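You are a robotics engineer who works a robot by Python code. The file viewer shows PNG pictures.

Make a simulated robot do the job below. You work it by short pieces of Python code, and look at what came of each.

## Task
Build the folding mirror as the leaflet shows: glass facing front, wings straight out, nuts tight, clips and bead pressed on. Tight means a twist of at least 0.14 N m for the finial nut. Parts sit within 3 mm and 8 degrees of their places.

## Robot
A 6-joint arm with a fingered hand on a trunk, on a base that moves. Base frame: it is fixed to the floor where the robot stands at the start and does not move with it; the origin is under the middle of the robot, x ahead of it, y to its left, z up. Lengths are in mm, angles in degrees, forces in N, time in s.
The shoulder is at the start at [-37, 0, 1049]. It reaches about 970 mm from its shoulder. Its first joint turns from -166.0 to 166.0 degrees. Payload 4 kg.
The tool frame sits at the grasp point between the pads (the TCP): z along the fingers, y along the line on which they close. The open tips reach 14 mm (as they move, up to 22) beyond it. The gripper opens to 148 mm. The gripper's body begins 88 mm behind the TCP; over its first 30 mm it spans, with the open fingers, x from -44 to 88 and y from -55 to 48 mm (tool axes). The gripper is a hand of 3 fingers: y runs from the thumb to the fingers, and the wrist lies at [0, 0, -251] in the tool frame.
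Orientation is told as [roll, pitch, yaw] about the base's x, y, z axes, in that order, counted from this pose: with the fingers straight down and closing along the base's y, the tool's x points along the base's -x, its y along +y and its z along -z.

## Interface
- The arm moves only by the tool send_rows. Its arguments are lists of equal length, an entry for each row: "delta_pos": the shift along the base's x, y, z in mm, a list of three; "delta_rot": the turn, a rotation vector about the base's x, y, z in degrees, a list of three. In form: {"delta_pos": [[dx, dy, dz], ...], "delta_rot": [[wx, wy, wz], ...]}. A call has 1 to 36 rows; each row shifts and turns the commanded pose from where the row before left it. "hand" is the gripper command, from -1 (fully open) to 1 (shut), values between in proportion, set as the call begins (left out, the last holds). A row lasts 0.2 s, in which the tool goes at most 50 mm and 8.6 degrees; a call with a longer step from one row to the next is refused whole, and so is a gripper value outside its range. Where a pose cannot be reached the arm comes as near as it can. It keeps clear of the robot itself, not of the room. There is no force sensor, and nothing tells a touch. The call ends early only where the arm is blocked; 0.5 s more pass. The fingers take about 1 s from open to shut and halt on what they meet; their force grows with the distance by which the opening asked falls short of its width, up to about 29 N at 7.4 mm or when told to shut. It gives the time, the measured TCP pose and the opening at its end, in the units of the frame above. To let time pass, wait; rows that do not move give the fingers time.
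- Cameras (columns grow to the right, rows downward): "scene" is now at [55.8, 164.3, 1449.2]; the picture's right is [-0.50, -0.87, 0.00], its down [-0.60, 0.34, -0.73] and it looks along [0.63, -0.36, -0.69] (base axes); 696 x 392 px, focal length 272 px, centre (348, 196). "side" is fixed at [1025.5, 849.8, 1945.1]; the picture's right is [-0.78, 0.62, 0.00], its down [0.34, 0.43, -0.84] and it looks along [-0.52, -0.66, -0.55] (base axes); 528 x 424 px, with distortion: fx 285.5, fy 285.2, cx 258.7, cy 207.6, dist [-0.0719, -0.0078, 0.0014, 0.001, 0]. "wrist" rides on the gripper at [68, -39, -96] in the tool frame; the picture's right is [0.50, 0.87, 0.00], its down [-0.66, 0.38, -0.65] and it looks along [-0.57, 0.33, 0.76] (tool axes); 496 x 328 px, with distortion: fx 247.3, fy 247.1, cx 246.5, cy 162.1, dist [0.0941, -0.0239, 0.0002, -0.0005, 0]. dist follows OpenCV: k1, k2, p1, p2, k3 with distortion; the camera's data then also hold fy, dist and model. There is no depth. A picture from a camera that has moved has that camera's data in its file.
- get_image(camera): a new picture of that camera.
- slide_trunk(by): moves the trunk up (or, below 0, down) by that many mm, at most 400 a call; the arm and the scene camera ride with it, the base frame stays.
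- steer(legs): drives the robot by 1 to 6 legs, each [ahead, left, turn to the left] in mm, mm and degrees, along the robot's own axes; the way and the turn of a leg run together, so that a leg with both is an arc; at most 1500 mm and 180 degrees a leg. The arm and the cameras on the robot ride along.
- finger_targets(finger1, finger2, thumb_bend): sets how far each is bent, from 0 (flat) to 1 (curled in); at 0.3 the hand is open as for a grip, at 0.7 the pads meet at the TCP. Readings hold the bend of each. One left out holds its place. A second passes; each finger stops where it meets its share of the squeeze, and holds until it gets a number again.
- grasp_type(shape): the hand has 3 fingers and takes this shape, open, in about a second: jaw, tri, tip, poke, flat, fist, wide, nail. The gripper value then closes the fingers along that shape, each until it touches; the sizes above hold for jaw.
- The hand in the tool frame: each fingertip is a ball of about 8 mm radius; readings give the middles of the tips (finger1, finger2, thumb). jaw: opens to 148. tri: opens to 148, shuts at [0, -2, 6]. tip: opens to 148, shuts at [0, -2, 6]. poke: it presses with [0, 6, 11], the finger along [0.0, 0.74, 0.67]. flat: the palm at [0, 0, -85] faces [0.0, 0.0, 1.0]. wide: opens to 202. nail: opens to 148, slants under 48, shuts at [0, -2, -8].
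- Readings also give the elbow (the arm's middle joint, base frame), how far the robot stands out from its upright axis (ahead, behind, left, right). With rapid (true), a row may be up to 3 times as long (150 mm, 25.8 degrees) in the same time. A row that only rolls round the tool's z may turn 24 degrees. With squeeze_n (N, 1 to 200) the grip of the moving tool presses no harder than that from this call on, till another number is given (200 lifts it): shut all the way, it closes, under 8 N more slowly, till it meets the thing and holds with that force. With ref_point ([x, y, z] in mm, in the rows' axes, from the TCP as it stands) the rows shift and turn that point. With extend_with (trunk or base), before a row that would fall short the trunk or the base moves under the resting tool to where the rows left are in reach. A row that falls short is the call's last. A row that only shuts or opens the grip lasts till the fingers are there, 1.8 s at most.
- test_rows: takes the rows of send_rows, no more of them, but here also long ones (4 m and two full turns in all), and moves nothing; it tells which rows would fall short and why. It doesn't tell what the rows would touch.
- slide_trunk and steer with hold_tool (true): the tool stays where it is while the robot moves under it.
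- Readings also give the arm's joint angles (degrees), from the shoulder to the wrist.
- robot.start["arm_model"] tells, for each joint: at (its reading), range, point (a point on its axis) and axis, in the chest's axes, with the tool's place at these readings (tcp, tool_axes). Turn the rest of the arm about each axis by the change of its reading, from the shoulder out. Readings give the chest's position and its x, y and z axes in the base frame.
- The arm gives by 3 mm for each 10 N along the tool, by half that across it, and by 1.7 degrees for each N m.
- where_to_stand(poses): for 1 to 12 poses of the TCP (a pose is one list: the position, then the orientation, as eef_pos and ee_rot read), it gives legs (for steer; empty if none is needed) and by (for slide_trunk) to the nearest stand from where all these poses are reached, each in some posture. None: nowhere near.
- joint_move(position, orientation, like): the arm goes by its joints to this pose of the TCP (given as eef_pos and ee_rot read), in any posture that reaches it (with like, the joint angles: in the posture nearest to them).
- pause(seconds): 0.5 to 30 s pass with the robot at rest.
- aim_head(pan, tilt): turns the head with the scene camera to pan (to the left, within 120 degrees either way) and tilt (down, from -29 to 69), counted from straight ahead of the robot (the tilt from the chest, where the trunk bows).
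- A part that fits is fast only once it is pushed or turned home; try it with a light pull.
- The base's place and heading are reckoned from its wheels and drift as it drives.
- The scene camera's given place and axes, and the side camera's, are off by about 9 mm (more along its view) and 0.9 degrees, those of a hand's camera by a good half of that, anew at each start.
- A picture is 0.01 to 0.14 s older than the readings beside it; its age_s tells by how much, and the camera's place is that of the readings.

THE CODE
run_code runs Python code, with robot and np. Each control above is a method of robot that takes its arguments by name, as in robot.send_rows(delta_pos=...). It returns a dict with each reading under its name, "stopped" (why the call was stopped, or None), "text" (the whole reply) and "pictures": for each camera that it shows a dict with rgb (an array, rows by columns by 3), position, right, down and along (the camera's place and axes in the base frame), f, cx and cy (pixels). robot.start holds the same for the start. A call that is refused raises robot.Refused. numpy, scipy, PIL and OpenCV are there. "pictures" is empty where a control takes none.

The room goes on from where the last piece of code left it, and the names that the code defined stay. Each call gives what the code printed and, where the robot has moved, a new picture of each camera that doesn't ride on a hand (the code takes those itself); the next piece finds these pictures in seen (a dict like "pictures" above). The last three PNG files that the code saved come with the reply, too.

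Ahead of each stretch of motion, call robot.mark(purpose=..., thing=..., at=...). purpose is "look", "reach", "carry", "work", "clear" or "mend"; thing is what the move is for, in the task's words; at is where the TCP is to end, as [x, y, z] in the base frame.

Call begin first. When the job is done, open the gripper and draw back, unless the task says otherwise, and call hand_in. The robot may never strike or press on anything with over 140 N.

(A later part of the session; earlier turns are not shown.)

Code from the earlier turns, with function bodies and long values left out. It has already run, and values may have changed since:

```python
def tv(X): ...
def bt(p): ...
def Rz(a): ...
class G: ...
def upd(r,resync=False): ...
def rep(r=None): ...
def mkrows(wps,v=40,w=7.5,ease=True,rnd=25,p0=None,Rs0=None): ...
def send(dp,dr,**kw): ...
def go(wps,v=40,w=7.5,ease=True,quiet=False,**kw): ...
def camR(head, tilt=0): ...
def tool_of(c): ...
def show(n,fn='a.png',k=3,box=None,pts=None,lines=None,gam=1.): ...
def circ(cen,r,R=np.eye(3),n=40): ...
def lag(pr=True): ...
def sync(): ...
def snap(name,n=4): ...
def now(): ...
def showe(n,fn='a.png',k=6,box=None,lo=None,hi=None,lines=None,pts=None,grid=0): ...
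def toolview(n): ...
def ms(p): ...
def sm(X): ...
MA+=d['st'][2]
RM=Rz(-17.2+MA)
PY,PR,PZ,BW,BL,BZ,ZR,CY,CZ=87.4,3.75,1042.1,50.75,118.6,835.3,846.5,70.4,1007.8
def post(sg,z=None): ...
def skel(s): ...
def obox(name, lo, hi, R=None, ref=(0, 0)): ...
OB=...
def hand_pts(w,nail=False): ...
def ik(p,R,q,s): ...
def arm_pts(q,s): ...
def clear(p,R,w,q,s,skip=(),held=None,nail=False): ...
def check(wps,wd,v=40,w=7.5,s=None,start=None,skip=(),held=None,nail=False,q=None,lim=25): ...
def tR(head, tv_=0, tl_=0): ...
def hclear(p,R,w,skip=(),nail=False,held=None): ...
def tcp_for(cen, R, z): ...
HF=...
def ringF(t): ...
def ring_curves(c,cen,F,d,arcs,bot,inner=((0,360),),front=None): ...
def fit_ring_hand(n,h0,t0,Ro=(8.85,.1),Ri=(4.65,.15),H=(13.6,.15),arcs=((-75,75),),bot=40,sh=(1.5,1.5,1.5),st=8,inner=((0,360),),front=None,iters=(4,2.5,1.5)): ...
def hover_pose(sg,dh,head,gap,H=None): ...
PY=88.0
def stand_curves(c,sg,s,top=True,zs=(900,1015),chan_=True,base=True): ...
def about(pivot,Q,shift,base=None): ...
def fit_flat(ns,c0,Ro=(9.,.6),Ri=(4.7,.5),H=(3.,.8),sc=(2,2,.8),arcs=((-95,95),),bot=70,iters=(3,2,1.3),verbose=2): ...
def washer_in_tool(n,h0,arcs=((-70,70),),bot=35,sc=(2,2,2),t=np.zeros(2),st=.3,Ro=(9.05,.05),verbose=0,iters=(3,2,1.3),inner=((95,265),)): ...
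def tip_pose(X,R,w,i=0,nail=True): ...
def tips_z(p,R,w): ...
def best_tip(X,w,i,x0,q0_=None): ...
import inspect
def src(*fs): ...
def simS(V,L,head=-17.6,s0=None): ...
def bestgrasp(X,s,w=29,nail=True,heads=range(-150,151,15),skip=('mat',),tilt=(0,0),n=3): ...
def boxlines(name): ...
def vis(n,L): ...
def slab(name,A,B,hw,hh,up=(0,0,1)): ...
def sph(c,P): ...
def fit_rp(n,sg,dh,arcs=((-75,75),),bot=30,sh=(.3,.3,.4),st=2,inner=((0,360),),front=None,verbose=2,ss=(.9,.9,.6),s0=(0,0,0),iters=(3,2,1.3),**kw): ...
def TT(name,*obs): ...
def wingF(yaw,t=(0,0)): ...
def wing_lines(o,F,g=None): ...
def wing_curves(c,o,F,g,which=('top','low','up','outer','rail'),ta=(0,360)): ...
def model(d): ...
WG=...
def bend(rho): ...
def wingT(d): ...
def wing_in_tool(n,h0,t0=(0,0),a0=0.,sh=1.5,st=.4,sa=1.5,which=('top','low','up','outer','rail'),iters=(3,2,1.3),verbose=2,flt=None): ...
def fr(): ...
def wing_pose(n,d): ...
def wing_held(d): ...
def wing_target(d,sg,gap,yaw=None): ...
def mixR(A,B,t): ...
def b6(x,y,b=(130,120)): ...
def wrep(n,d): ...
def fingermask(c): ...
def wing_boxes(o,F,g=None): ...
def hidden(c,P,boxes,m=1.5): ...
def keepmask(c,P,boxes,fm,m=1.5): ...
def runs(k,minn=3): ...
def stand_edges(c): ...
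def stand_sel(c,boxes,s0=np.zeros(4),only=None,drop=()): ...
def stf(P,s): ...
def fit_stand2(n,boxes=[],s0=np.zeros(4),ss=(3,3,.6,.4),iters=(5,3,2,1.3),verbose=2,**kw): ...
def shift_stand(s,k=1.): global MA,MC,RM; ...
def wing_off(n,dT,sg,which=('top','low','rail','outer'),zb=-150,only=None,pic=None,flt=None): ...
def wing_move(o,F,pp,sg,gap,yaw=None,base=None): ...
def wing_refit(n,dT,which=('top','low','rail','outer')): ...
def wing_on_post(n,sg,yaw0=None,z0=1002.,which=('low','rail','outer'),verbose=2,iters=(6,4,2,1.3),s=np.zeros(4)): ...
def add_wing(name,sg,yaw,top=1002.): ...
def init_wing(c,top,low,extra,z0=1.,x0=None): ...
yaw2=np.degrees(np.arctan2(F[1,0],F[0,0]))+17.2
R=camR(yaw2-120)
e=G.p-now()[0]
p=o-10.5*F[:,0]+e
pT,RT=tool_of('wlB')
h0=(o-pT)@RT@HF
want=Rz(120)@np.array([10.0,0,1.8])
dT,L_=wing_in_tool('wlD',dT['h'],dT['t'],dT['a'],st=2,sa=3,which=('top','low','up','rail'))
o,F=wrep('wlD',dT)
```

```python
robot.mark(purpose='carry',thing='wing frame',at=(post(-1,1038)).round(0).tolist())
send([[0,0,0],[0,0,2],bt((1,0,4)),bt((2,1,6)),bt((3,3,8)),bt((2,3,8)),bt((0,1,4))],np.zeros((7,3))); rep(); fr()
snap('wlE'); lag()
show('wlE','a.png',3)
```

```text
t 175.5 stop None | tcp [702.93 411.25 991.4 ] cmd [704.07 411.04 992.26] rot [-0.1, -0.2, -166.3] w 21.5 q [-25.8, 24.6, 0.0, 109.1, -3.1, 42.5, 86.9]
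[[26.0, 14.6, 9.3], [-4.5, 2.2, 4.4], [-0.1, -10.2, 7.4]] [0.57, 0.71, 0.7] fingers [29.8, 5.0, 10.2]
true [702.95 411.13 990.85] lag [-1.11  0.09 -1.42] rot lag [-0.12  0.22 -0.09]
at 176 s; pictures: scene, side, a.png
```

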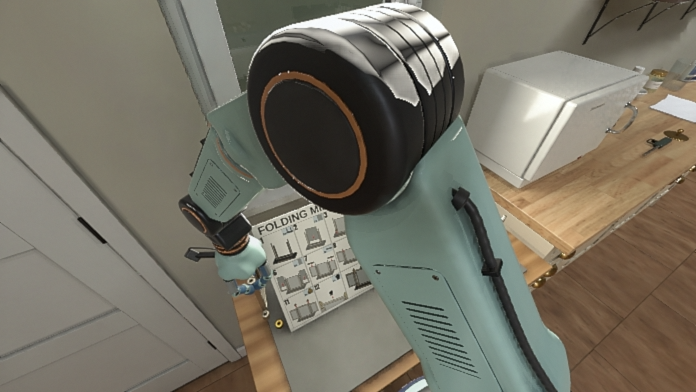

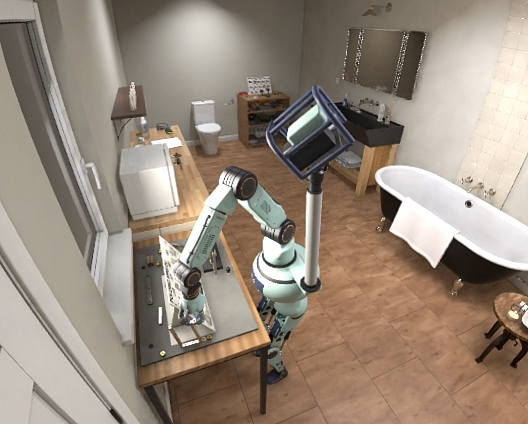

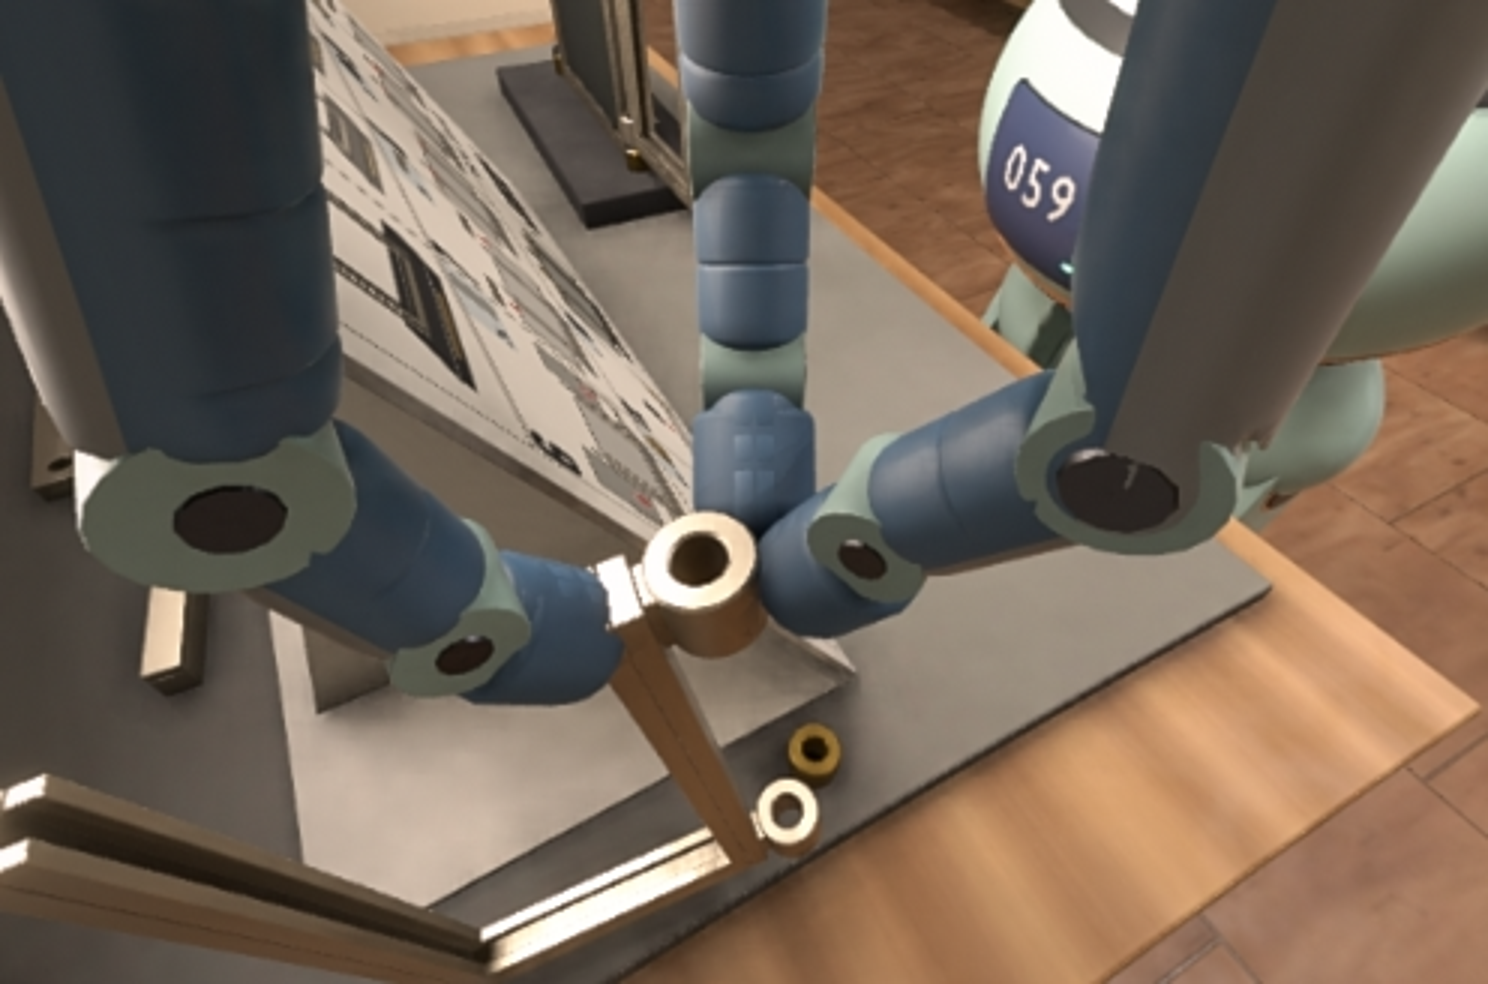

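```python
c=toolview('wlE')
d0=init_wing(c,(700,559),(787,810),[((90,5.85,-137.8),(494,966)),((90,-5.85,-137.8),(481,932)),((90,-5.85,0),(46,776)),((90,5.85,0),(27,843))],z0=0)
dT,L_=wing_in_tool('wlE',d0['h'],d0['t'],d0['a'],st=2,sa=3,which=('top','low','outer','rail'))
o,F=wrep('wlE',dT)
show('wlE','a.png',3,lines=vis('wlE',wing_lines(o,F)))
showe('wlE','b.png',10,(170,140,290,240),lo=0,hi=255)
```

```text
[ -7.61   7.28   0.43  -8.44  -3.16 -11.07] [ 1.   0.6 -0.7 -0.1  2.2 -2.2 -0.8  2.6 -1.5  3.5  0.2 -3.9  0.4]
cost 19.0 h [-7.6   7.28  0.14]+-[0.13 0.1  0.11] | t [-8.16 -3.22]+-[0.07 0.05] | a -10.4+-0.09
  To:0.32/0.32(n27,S168); Ti:-0.20/0.52(n36,S189); Lo:-0.04/0.08(n15,S195); Li:-0.22/0.22(n14,S194); Ob:-0.03/0.05(n2,S209); Oe1:-0.21/0.27(n3,S154); Oe2:-0.15/0.15(n3,S137); Rb:0.09/0.09(n12,S198); Rf:-0.05/0.08(n12,S206)
ring top [129.47 528.24 990.94] bottom ring [106.09 529.16 842.77] bottom outer [204.18 520.29 827.24] top outer [227.55 519.37 975.41]
tilt in wing axes (about u, about w) -0.4480587714824025 8.962062562323922 yaw -9.468777665119084
tips in wing frame [[21.1, 1.1, -6.3], [-10.6, -9.3, -6.3], [-14.8, 3.0, -9.9]]
at 176 s; pictures: a.png, b.png
```

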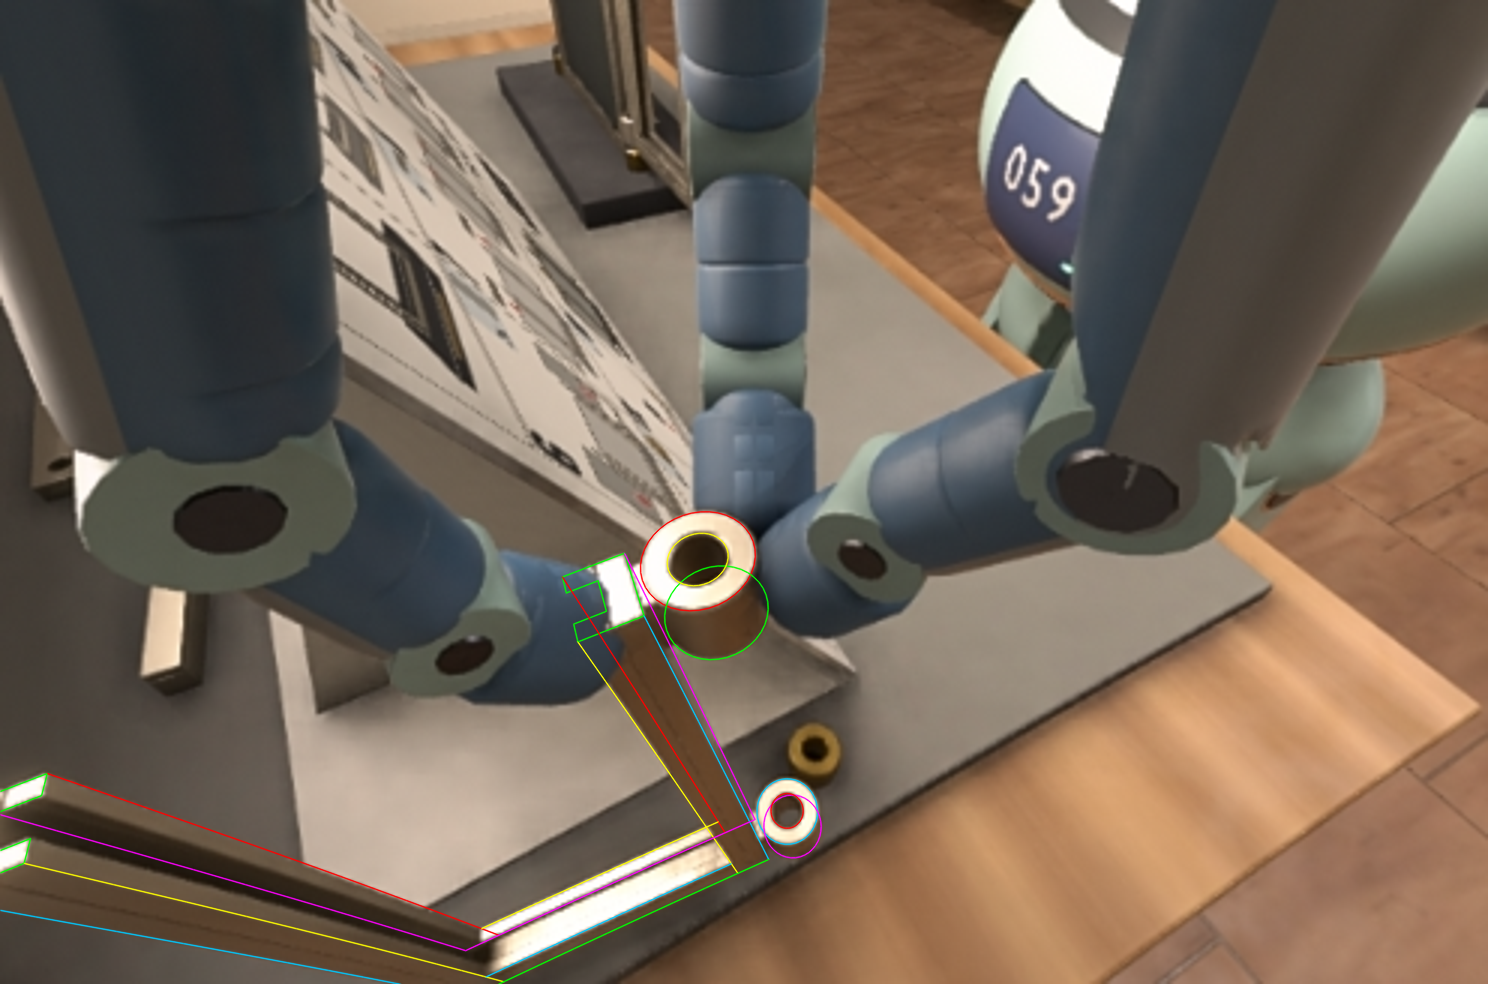

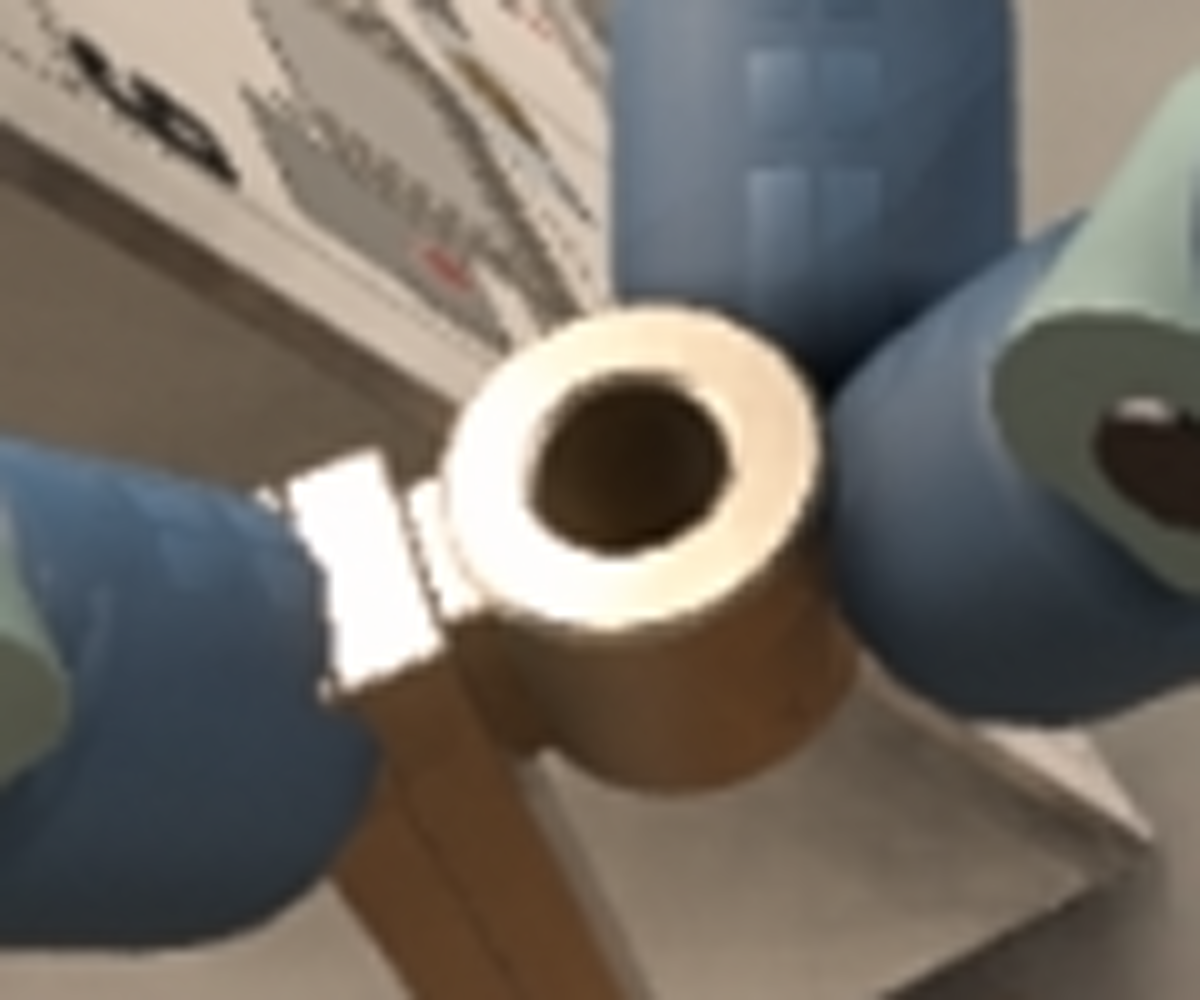

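```python
for k in('wingLa','wingLb'): OB.pop(k,None)
OB['sp2']=obox('sp2',(658,385.5,812),(676,403.5,826))
sync()
dP=dict(dT); dP['t']=dT['t']+np.array([-1.,-.5])
ph,Rh=wing_target(dP,-1,22); print(tv(ph),tv(Rh[:,2])); R0_=G.R.copy()
wps=[(bt((697,424,1060)),mixR(R0_,Rh,.0),20),(bt((668,415,1170)),mixR(R0_,Rh,.08),30),(bt((655,350,1232)),mixR(R0_,Rh,.25)),(bt((645,120,1242)),mixR(R0_,Rh,.62)),(bt((575,-130,1238)),mixR(R0_,Rh,.95)),(ph,Rh,16)]
check(wps,22,held=wing_held(dT),lim=50,v=32); dp,dr,PP,RR=mkrows(wps,32); print(len(dp),robot.test_rows(delta_pos=dp[:36].tolist(),delta_rot=dr[:36].tolist())['text'])
```

```text
true [702.95 411.13 990.85] lag [-1.11  0.09 -1.42] rot lag [-0.12  0.22 -0.09]
[ 533.64 -180.97 1212.32] [-0.01 -0.17 -0.99]
   leaf:1.4 held@[665.0, 398.0, 1186.0]; mat:13.6 held@[703.0, 411.0, 991.0]; post-1:20.0 held@[534.0, -181.0, 1212.0]; sp2:21.9 held@[703.0, 411.0, 991.0]; leaffoot:28.8 held@[703.0, 411.0, 991.0]; mirror:46.4 held@[534.0, -181.0, 1212.0]
   q end [56.  6.  0. 99. -2. 64. 89.]
32 every row is in reach
fingertips at the last pose, as now bent (base frame): [[451.0, -361.0, 1210.0], [454.0, -327.0, 1209.0], [466.0, -328.0, 1206.0]]
at 176 s; pictures: scene, side
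```

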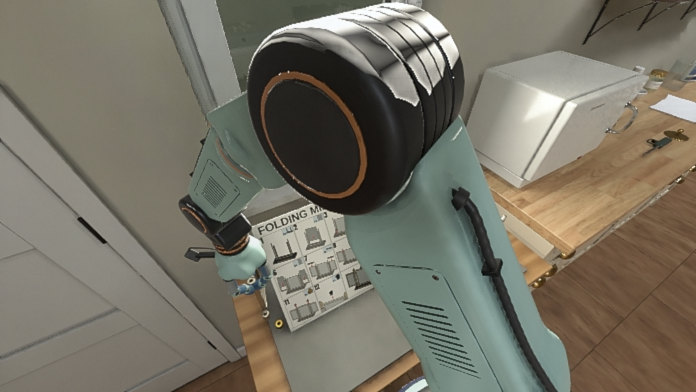

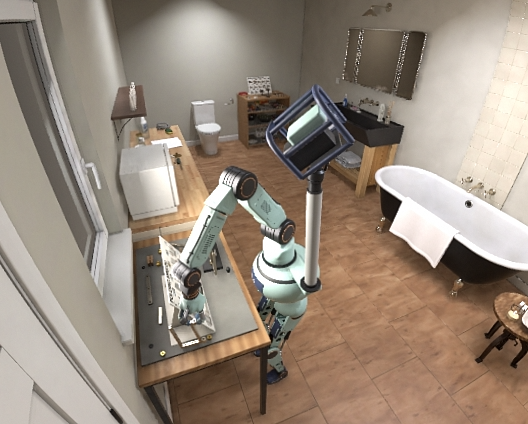

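```python
wps=[(bt((695,434,1045)),mixR(R0_,Rh,.0),18),(bt((640,445,1165)),mixR(R0_,Rh,.04),30),(bt((615,385,1230)),mixR(R0_,Rh,.22)),(bt((640,200,1245)),mixR(R0_,Rh,.5)),(bt((625,40,1243)),mixR(R0_,Rh,.75)),(bt((565,-135,1238)),mixR(R0_,Rh,.96)),(ph,Rh,16)]
check(wps,22,held=wing_held(dT),lim=50,v=34); dp,dr,PP,RR=mkrows(wps,34); t_=robot.test_rows(delta_pos=dp[:36].tolist(),delta_rot=dr[:36].tolist())['text']; print(len(dp),t_)
```

```text
mat:13.6 held@[703.0, 411.0, 991.0]; post-1:20.0 held@[534.0, -181.0, 1212.0]; sp2:21.9 held@[703.0, 411.0, 991.0]; leaf:28.1 finger@[703.0, 411.0, 991.0]; leaffoot:28.8 held@[703.0, 411.0, 991.0]; mirror:46.4 held@[534.0, -181.0, 1212.0]
   q end [56.  6.  0. 99. -2. 64. 89.]
32 every row is in reach
fingertips at the last pose, as now bent (base frame): [[451.0, -361.0, 1211.0], [453.0, -328.0, 1209.0], [466.0, -329.0, 1207.0]]
at 176 s; pictures: scene, side
```

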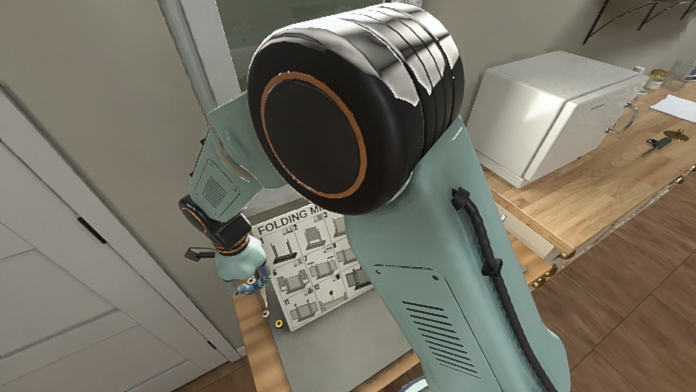

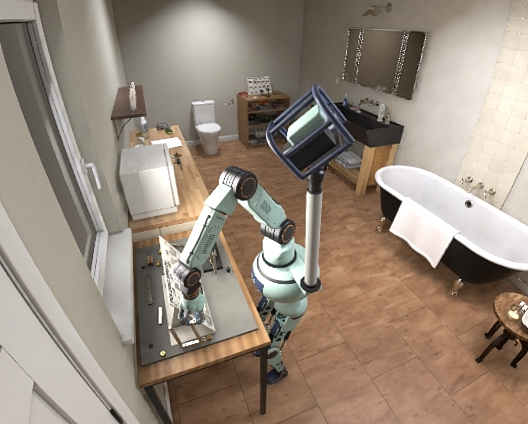

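```python
go(wps,v=34); fr()
snap('wlF'); lag()
dT=wing_refit('wlF',dT)
o,F=wrep('wlF',dT)
show('wlF','a.png',3,lines=vis('wlF',wing_lines(o,F))+[circ(post(-1),3.3)])
```

```text
t 182.6 stop None | tcp [ 534.96 -180.37 1212.7 ] cmd [ 533.64 -180.97 1212.32] rot [6.2, 8.0, 109.6] w 19.3 q [55.8, 5.5, 0.0, 99.4, -2.2, 64.2, 88.9]
[[25.2, 16.1, 7.9], [-4.4, 4.6, 3.4], [0.1, -7.8, 4.9]] [0.58, 0.71, 0.69] fingers [29.9, 6.4, 7.8]
true [ 534.68 -180.13 1212.87] lag [1.05 0.84 0.55] rot lag [-0.26 -0.05  0.3 ]
ring top [   2.89  -88.72 1217.58] bottom ring [   6.37  -84.24 1067.69] bottom outer [  23.8  -182.37 1065.16] top outer [  20.32 -186.85 1215.05]
tilt in wing axes (about u, about w) 1.6057309812601912 1.4519076478563806 yaw -84.2328720440451
tips in wing frame [[19.1, -5.9, -6.6], [-12.5, -11.1, -8.2], [-14.5, 1.7, -10.8]]
at 183 s; pictures: scene, side, a.png
```

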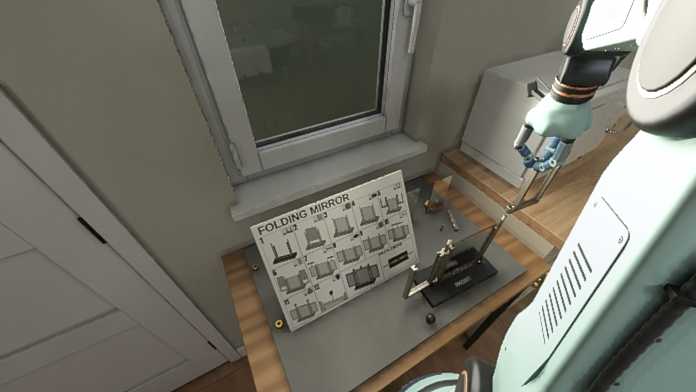

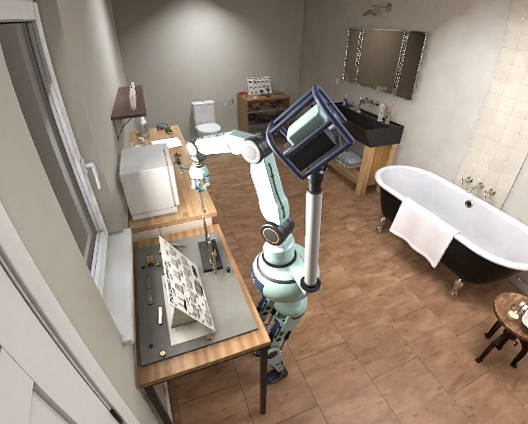

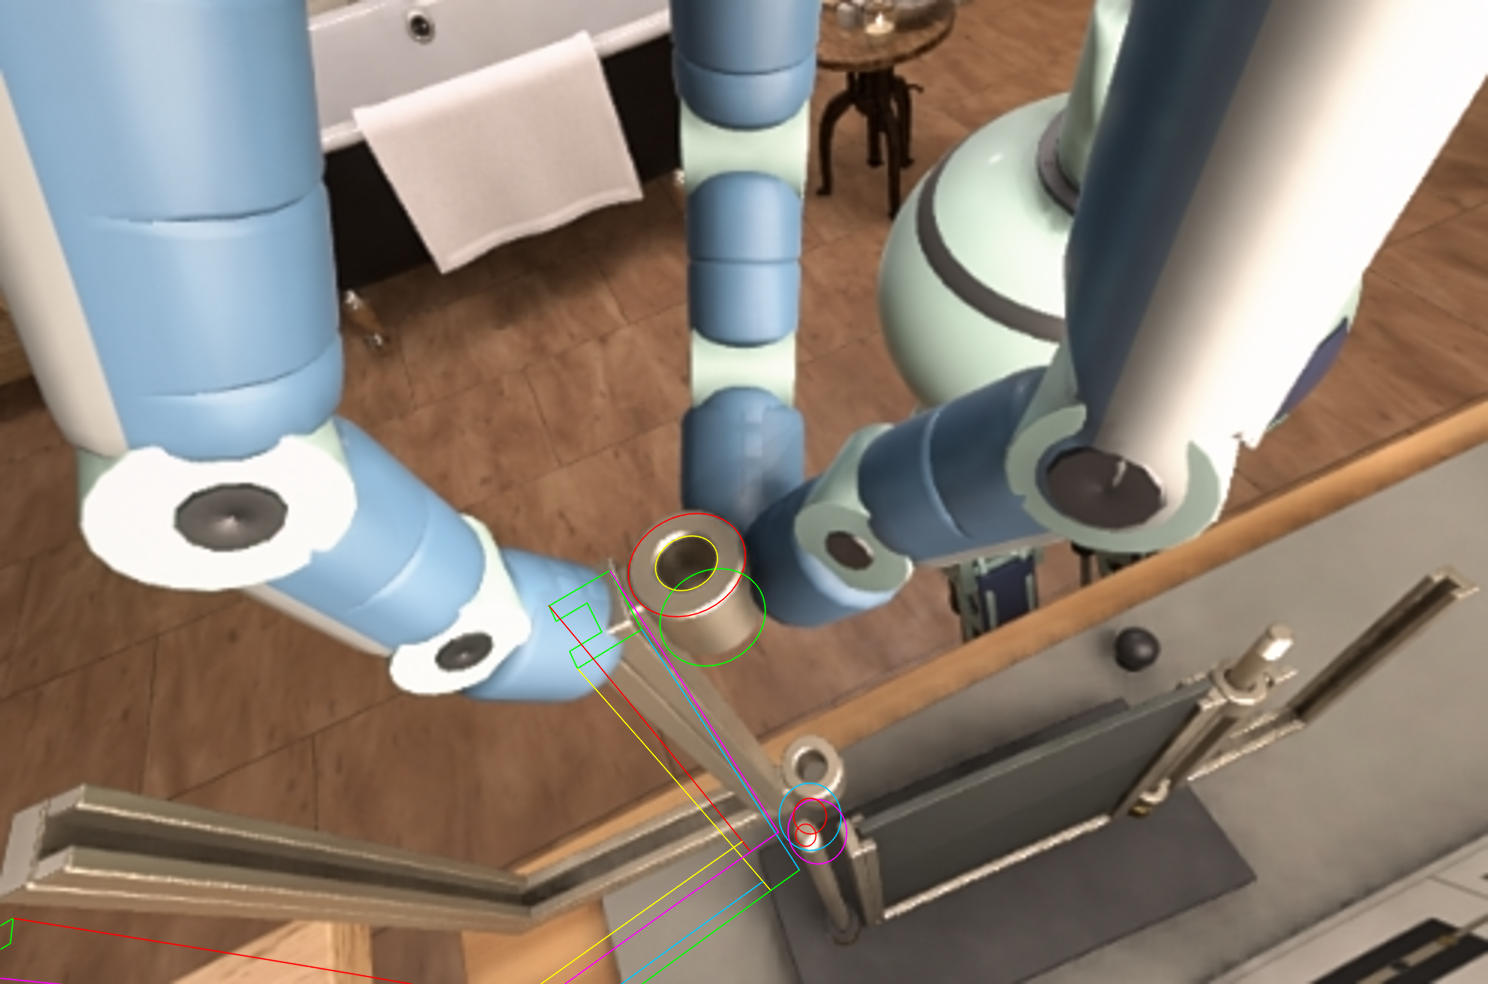

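```python
c=toolview('wlF')
d0=init_wing(c,(687,562),(812,765),[((90,5.85,-137.8),(530,912)),((90,-5.85,-137.8),(524,880)),((90,-5.85,0),(84,787)),((90,5.85,0),(70,850)),((99.7,-5.85,0),(15,812))],z0=0)
WG.update(Ro=8.85,Ro2=8.8)
dT,L_=wing_in_tool('wlF',d0['h'],d0['t'],d0['a'],st=2,sa=3,which=('top','low','outer','rail'),iters=(2.5,1.5,1.3))
o,F=wrep('wlF',dT)
show('wlF','a.png',3,lines=vis('wlF',wing_lines(o,F)))
showe('wlF','b.png',9,(170,150,300,290),lo=0,hi=255)
```

```text
[ -8.24   9.     0.46 -11.92  -8.4  -11.36] [ 0.6  0.5  1.1 -0.4 -0.2 -1.9 -0.2  2.  -0.6  3.   0.  -4.6 -0.4  1.5  0.5]
cost 30.8 h [-8.8   8.86  0.73]+-[0.11 0.09 0.13] | t [-12.17  -8.55]+-[0.07 0.06] | a -11.28+-0.08
  To:-0.03/0.13(n27,S67); Ti:0.17/0.23(n36,S85); Lo:-0.03/0.18(n15,S65); Li:-0.11/0.11(n14,S103); Ob:0.10/0.10(n5,S74); Of:-1.50/1.50(n2,S72); Oe1:0.02/0.16(n3,S49); Oe2:0.09/0.21(n3,S55); Rb:-0.56/0.56(n7,S32); Rf:0.15/0.15(n12,S80)
ring top [   1.63  -88.82 1215.62] bottom ring [  -7.41  -77.83 1066.29] bottom outer [  -9.17 -177.26 1059.09] top outer [  -0.13 -188.24 1208.41]
tilt in wing axes (about u, about w) -3.519166542176436 4.144625835451122 yaw -95.31630833273752
tips in wing frame [[19.9, -0.5, -3.9], [-10.0, -11.4, -7.7], [-14.4, 1.0, -9.4]]
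at 183 s; pictures: a.png, b.png
```

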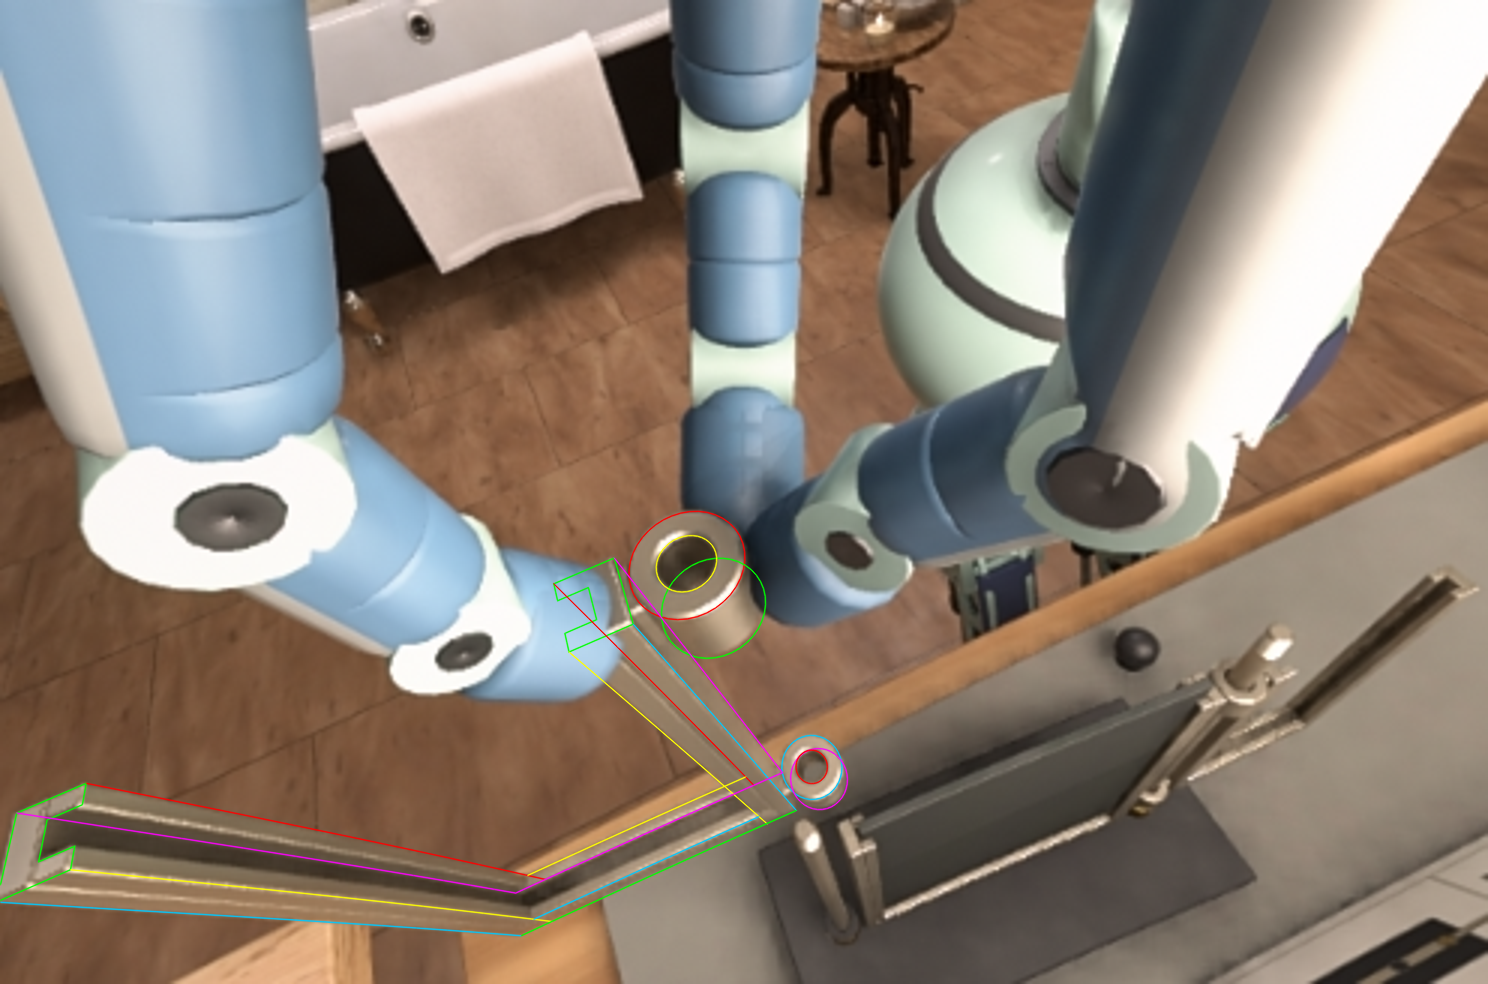

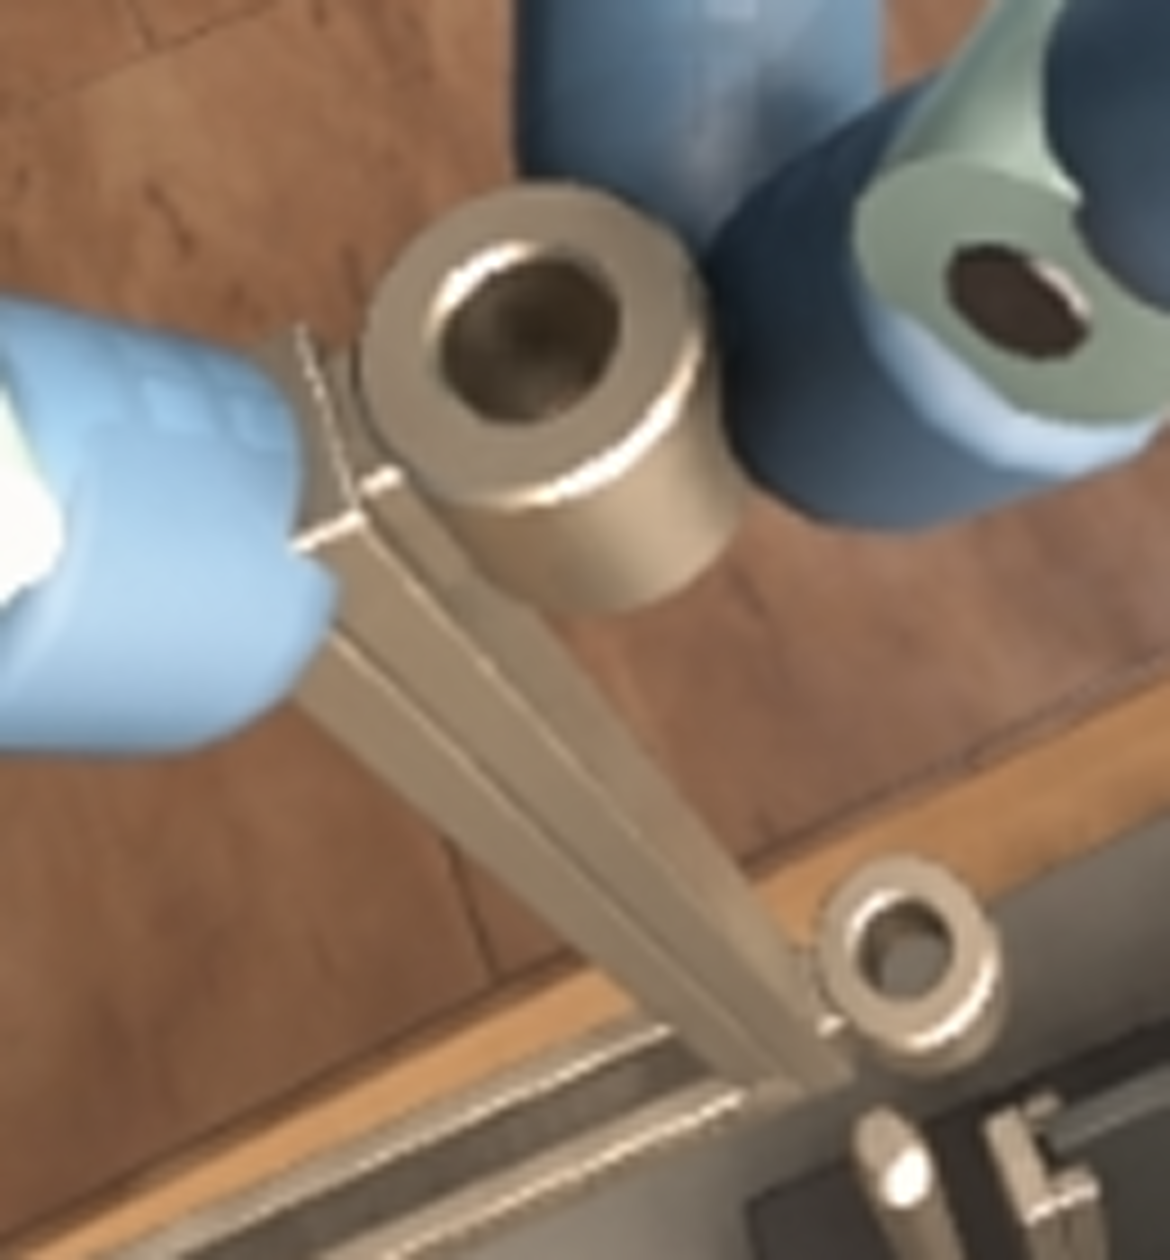

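```python
s_,L2=fit_stand2('wlF',wing_boxes(o,F)+wing_boxes(post(1,1002),wingF(88.6)),ss=(2,2,.5,.2),iters=(3,2,1.3))
pp=sm(stf(np.array([0,-PY,PZ]),s_)); print(pp)
showe('wlF','a.png',6,(240,180,430,328),lines=L2,lo=0,hi=200)
pn,Rn=wing_move(o,F,pp,-1,4.5,MA-90); print(sm(pn)-sm(G.p))
go([(pn,Rn,7)],w=2); fr()
snap('wlG'); lag()
dT=wing_refit('wlG',dT)
dT,o,F,pp,L_=wing_off('wlG',dT,-1)
showe('wlG','b.png',10,(230,220,320,310),lines=L_+[circ(ms(pp),3.3)],lo=0,hi=220)
```

```text
cost 96.6 s [-1.56 -0.16 -0.91 -0.06]+-[0.09 0.12 0.34 0.06]
  by1:-0.08/0.08(n12,S56); bx-1:0.81/0.81(n4,S29); bx-1:0.61/0.61(n46,S30); by-1:-0.72/0.72(n15,S29); pt1:0.63/0.71(n9,S28); ps1:-0.10/0.10(n4,S55); ps1:-0.83/1.23(n3,S32); ps1:0.05/0.06(n14,S55); cs1:-0.43/0.60(n4,S122); pt-1:0.34/0.47(n9,S90); ps-1:0.12/0.12(n23,S37); ps-1:0.41/0.43(n25,S70); co-1:-0.68/0.68(n5,S114); cs-1:0.27/0.27(n4,S152); cs-1:-0.17/0.17(n4,S104)
[  -1.65  -88.16 1041.19]
[ -3.2    0.28 -21.03]
t 184.1 stop None | tcp [ 531.93 -181.73 1191.4 ] cmd [ 530.47 -180.45 1191.29] rot [6.4, 13.2, 110.6] w 19.3 q [56.2, 2.9, 0.0, 106.9, -2.1, 54.0, 88.2]
[[25.2, 16.1, 7.9], [-4.4, 4.6, 3.4], [0.1, -7.8, 4.9]] [0.58, 0.71, 0.69] fingers [29.9, 6.4, 7.8]
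true [ 531.33 -181.61 1191.44] lag [ 0.86 -1.16  0.15] rot lag [-0.05  0.14  0.34]
cost 38.0 h [-8.85  8.89  0.78]+-[0.11 0.09 0.13] | t [-12.22  -9.49]+-[0.07 0.05] | a -11.55+-0.08
  To:0.04/0.18(n26,S71); Ti:0.21/0.22(n36,S87); Lo:-0.00/0.09(n15,S89); Li:-0.00/0.15(n14,S97); Ob:-0.01/0.05(n5,S69); Of:-0.12/1.34(n2,S100); Oe:-0.52/0.52(n3,S91); Oe1:0.03/0.08(n3,S73); Oe2:-0.26/0.26(n3,S53); Rb:-0.42/0.72(n6,S30); Rf:0.05/0.11(n12,S76)
ring top [  -1.58  -90.26 1195.3 ] bottom ring [  -4.36  -88.78 1045.34] bottom outer [  -4.89 -188.47 1044.36] top outer [  -2.11 -189.95 1194.33]
tilt in wing axes (about u, about w) -1.0632801522341215 0.5585610607328346 yaw -94.6103238724593
tips in wing frame [[19.9, -0.4, -3.8], [-9.9, -11.4, -8.0], [-14.4, 1.0, -9.6]]
cost 31.2 s [-0.8  -0.13  0.05  0.08]+-[0.17 0.15 0.4  0.09]
  bx-1:0.41/0.41(n51,S29); ps-1:0.03/0.04(n24,S36); ps-1:0.24/0.25(n24,S74); co-1:-1.08/1.08(n5,S115); cs-1:0.28/0.28(n4,S132); cs-1:-0.05/0.05(n4,S89)
OFF low [-3.68 -0.65  3.19] OFF top [ -1.2   -1.97 137.16]
at 184 s; pictures: scene, side, a.png, b.png
```

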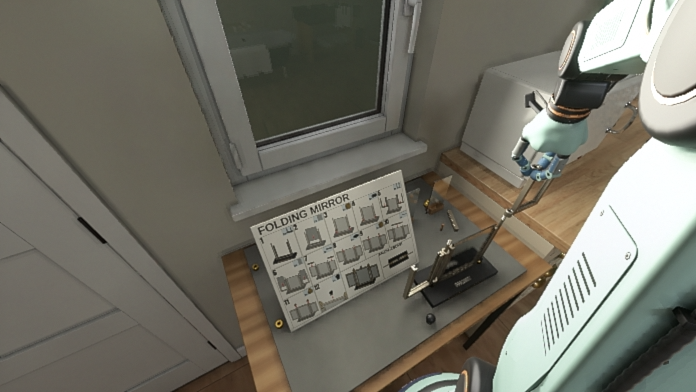

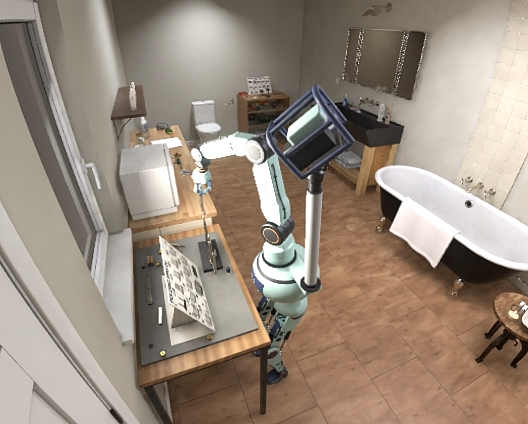

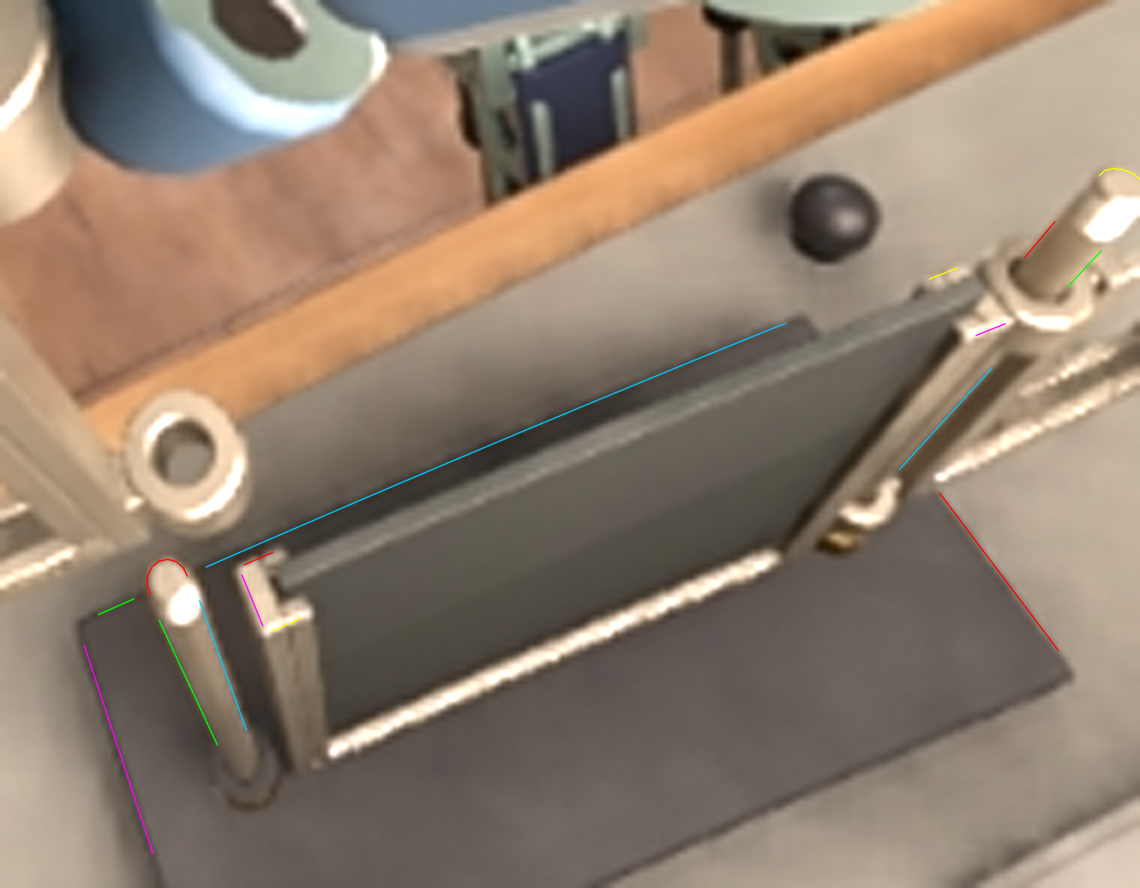

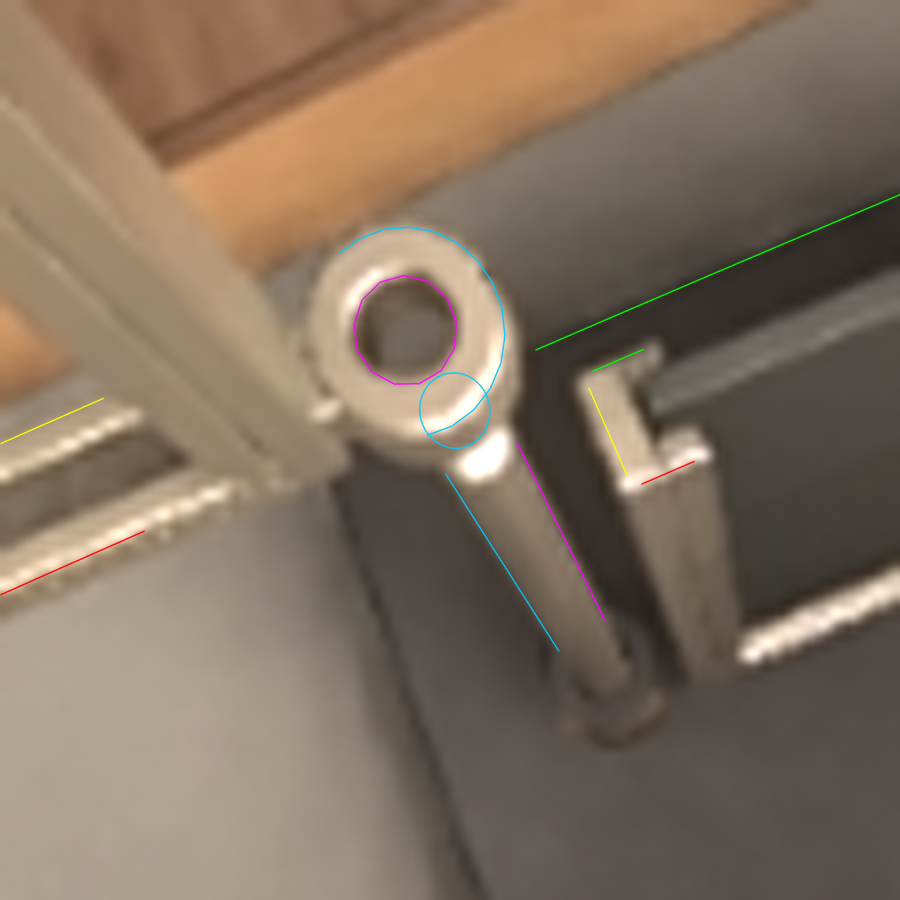

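```python
src_=inspect.getsource(stand_edges).replace('sg*75,','sg*75.7,'); exec(src_)
e=RM@np.array([3.9,.6,0])
send([e*.5+[0,0,0],e*.5+[0,0,-1]],np.zeros((2,3))); rep(); fr()
snap('wlH'); lag()
dT,o,F,pp,L_=wing_off('wlH',dT,-1)
showe('wlH','b.png',14,(240,228,305,288),lines=[circ(ms(pp),3.3),circ(o+F@[0,0,-150],4.6)],lo=0,hi=220)
```

```text
t 184.8 stop None | tcp [ 535.78 -182.   1192.2 ] cmd [ 534.4  -180.15 1190.29] rot [6.4, 13.2, 110.6] w 19.3 q [55.7, 3.3, 0.0, 106.5, -2.3, 54.1, 88.8]
[[25.2, 16.1, 7.9], [-4.4, 4.6, 3.4], [0.1, -7.8, 4.9]] [0.58, 0.71, 0.69] fingers [29.9, 6.4, 7.8]
true [ 535.43 -181.6  1192.05] lag [ 1.02 -1.46  1.76] rot lag [-0.1   0.16  0.36]
cost 36.5 h [-8.76  8.9   0.79]+-[0.11 0.09 0.13] | t [-12.33  -9.21]+-[0.07 0.05] | a -11.47+-0.08
  To:-0.04/0.10(n26,S61); Ti:0.15/0.16(n36,S87); Lo:-0.10/0.13(n15,S102); Li:-0.06/0.26(n14,S122); Ob:0.02/0.10(n5,S73); Of:-1.48/1.48(n3,S75); Oe:-0.52/0.52(n2,S86); Oe1:0.14/0.14(n3,S72); Oe2:-0.15/0.22(n3,S49); Rb:0.29/0.29(n5,S28); Rf:-0.07/0.09(n12,S75)
ring top [   2.41  -89.91 1195.92] bottom ring [   0.38  -88.57 1045.94] bottom outer [   0.09 -188.27 1045.06] top outer [   2.12 -189.61 1195.04]
tilt in wing axes (about u, about w) -0.7771751920184152 0.5104578120058559 yaw -94.47104429173912
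tips in wing frame [[19.9, -0.3, -3.8], [-9.9, -11.3, -7.9], [-14.4, 1.1, -9.6]]
cost 14.0 s [-0.99 -0.45  0.04  0.08]+-[0.17 0.12 0.4  0.09]
  bx-1:0.42/0.42(n47,S29); ps-1:0.05/0.05(n21,S33); ps-1:0.20/0.20(n20,S76); co-1:-0.22/0.22(n5,S119); cs-1:0.30/0.30(n4,S137); cs-1:-0.08/0.08(n4,S97)
OFF low [ 1.25 -0.12  3.8 ] OFF top [  3.06  -1.32 137.79]
at 185 s; pictures: scene, side, b.png
```

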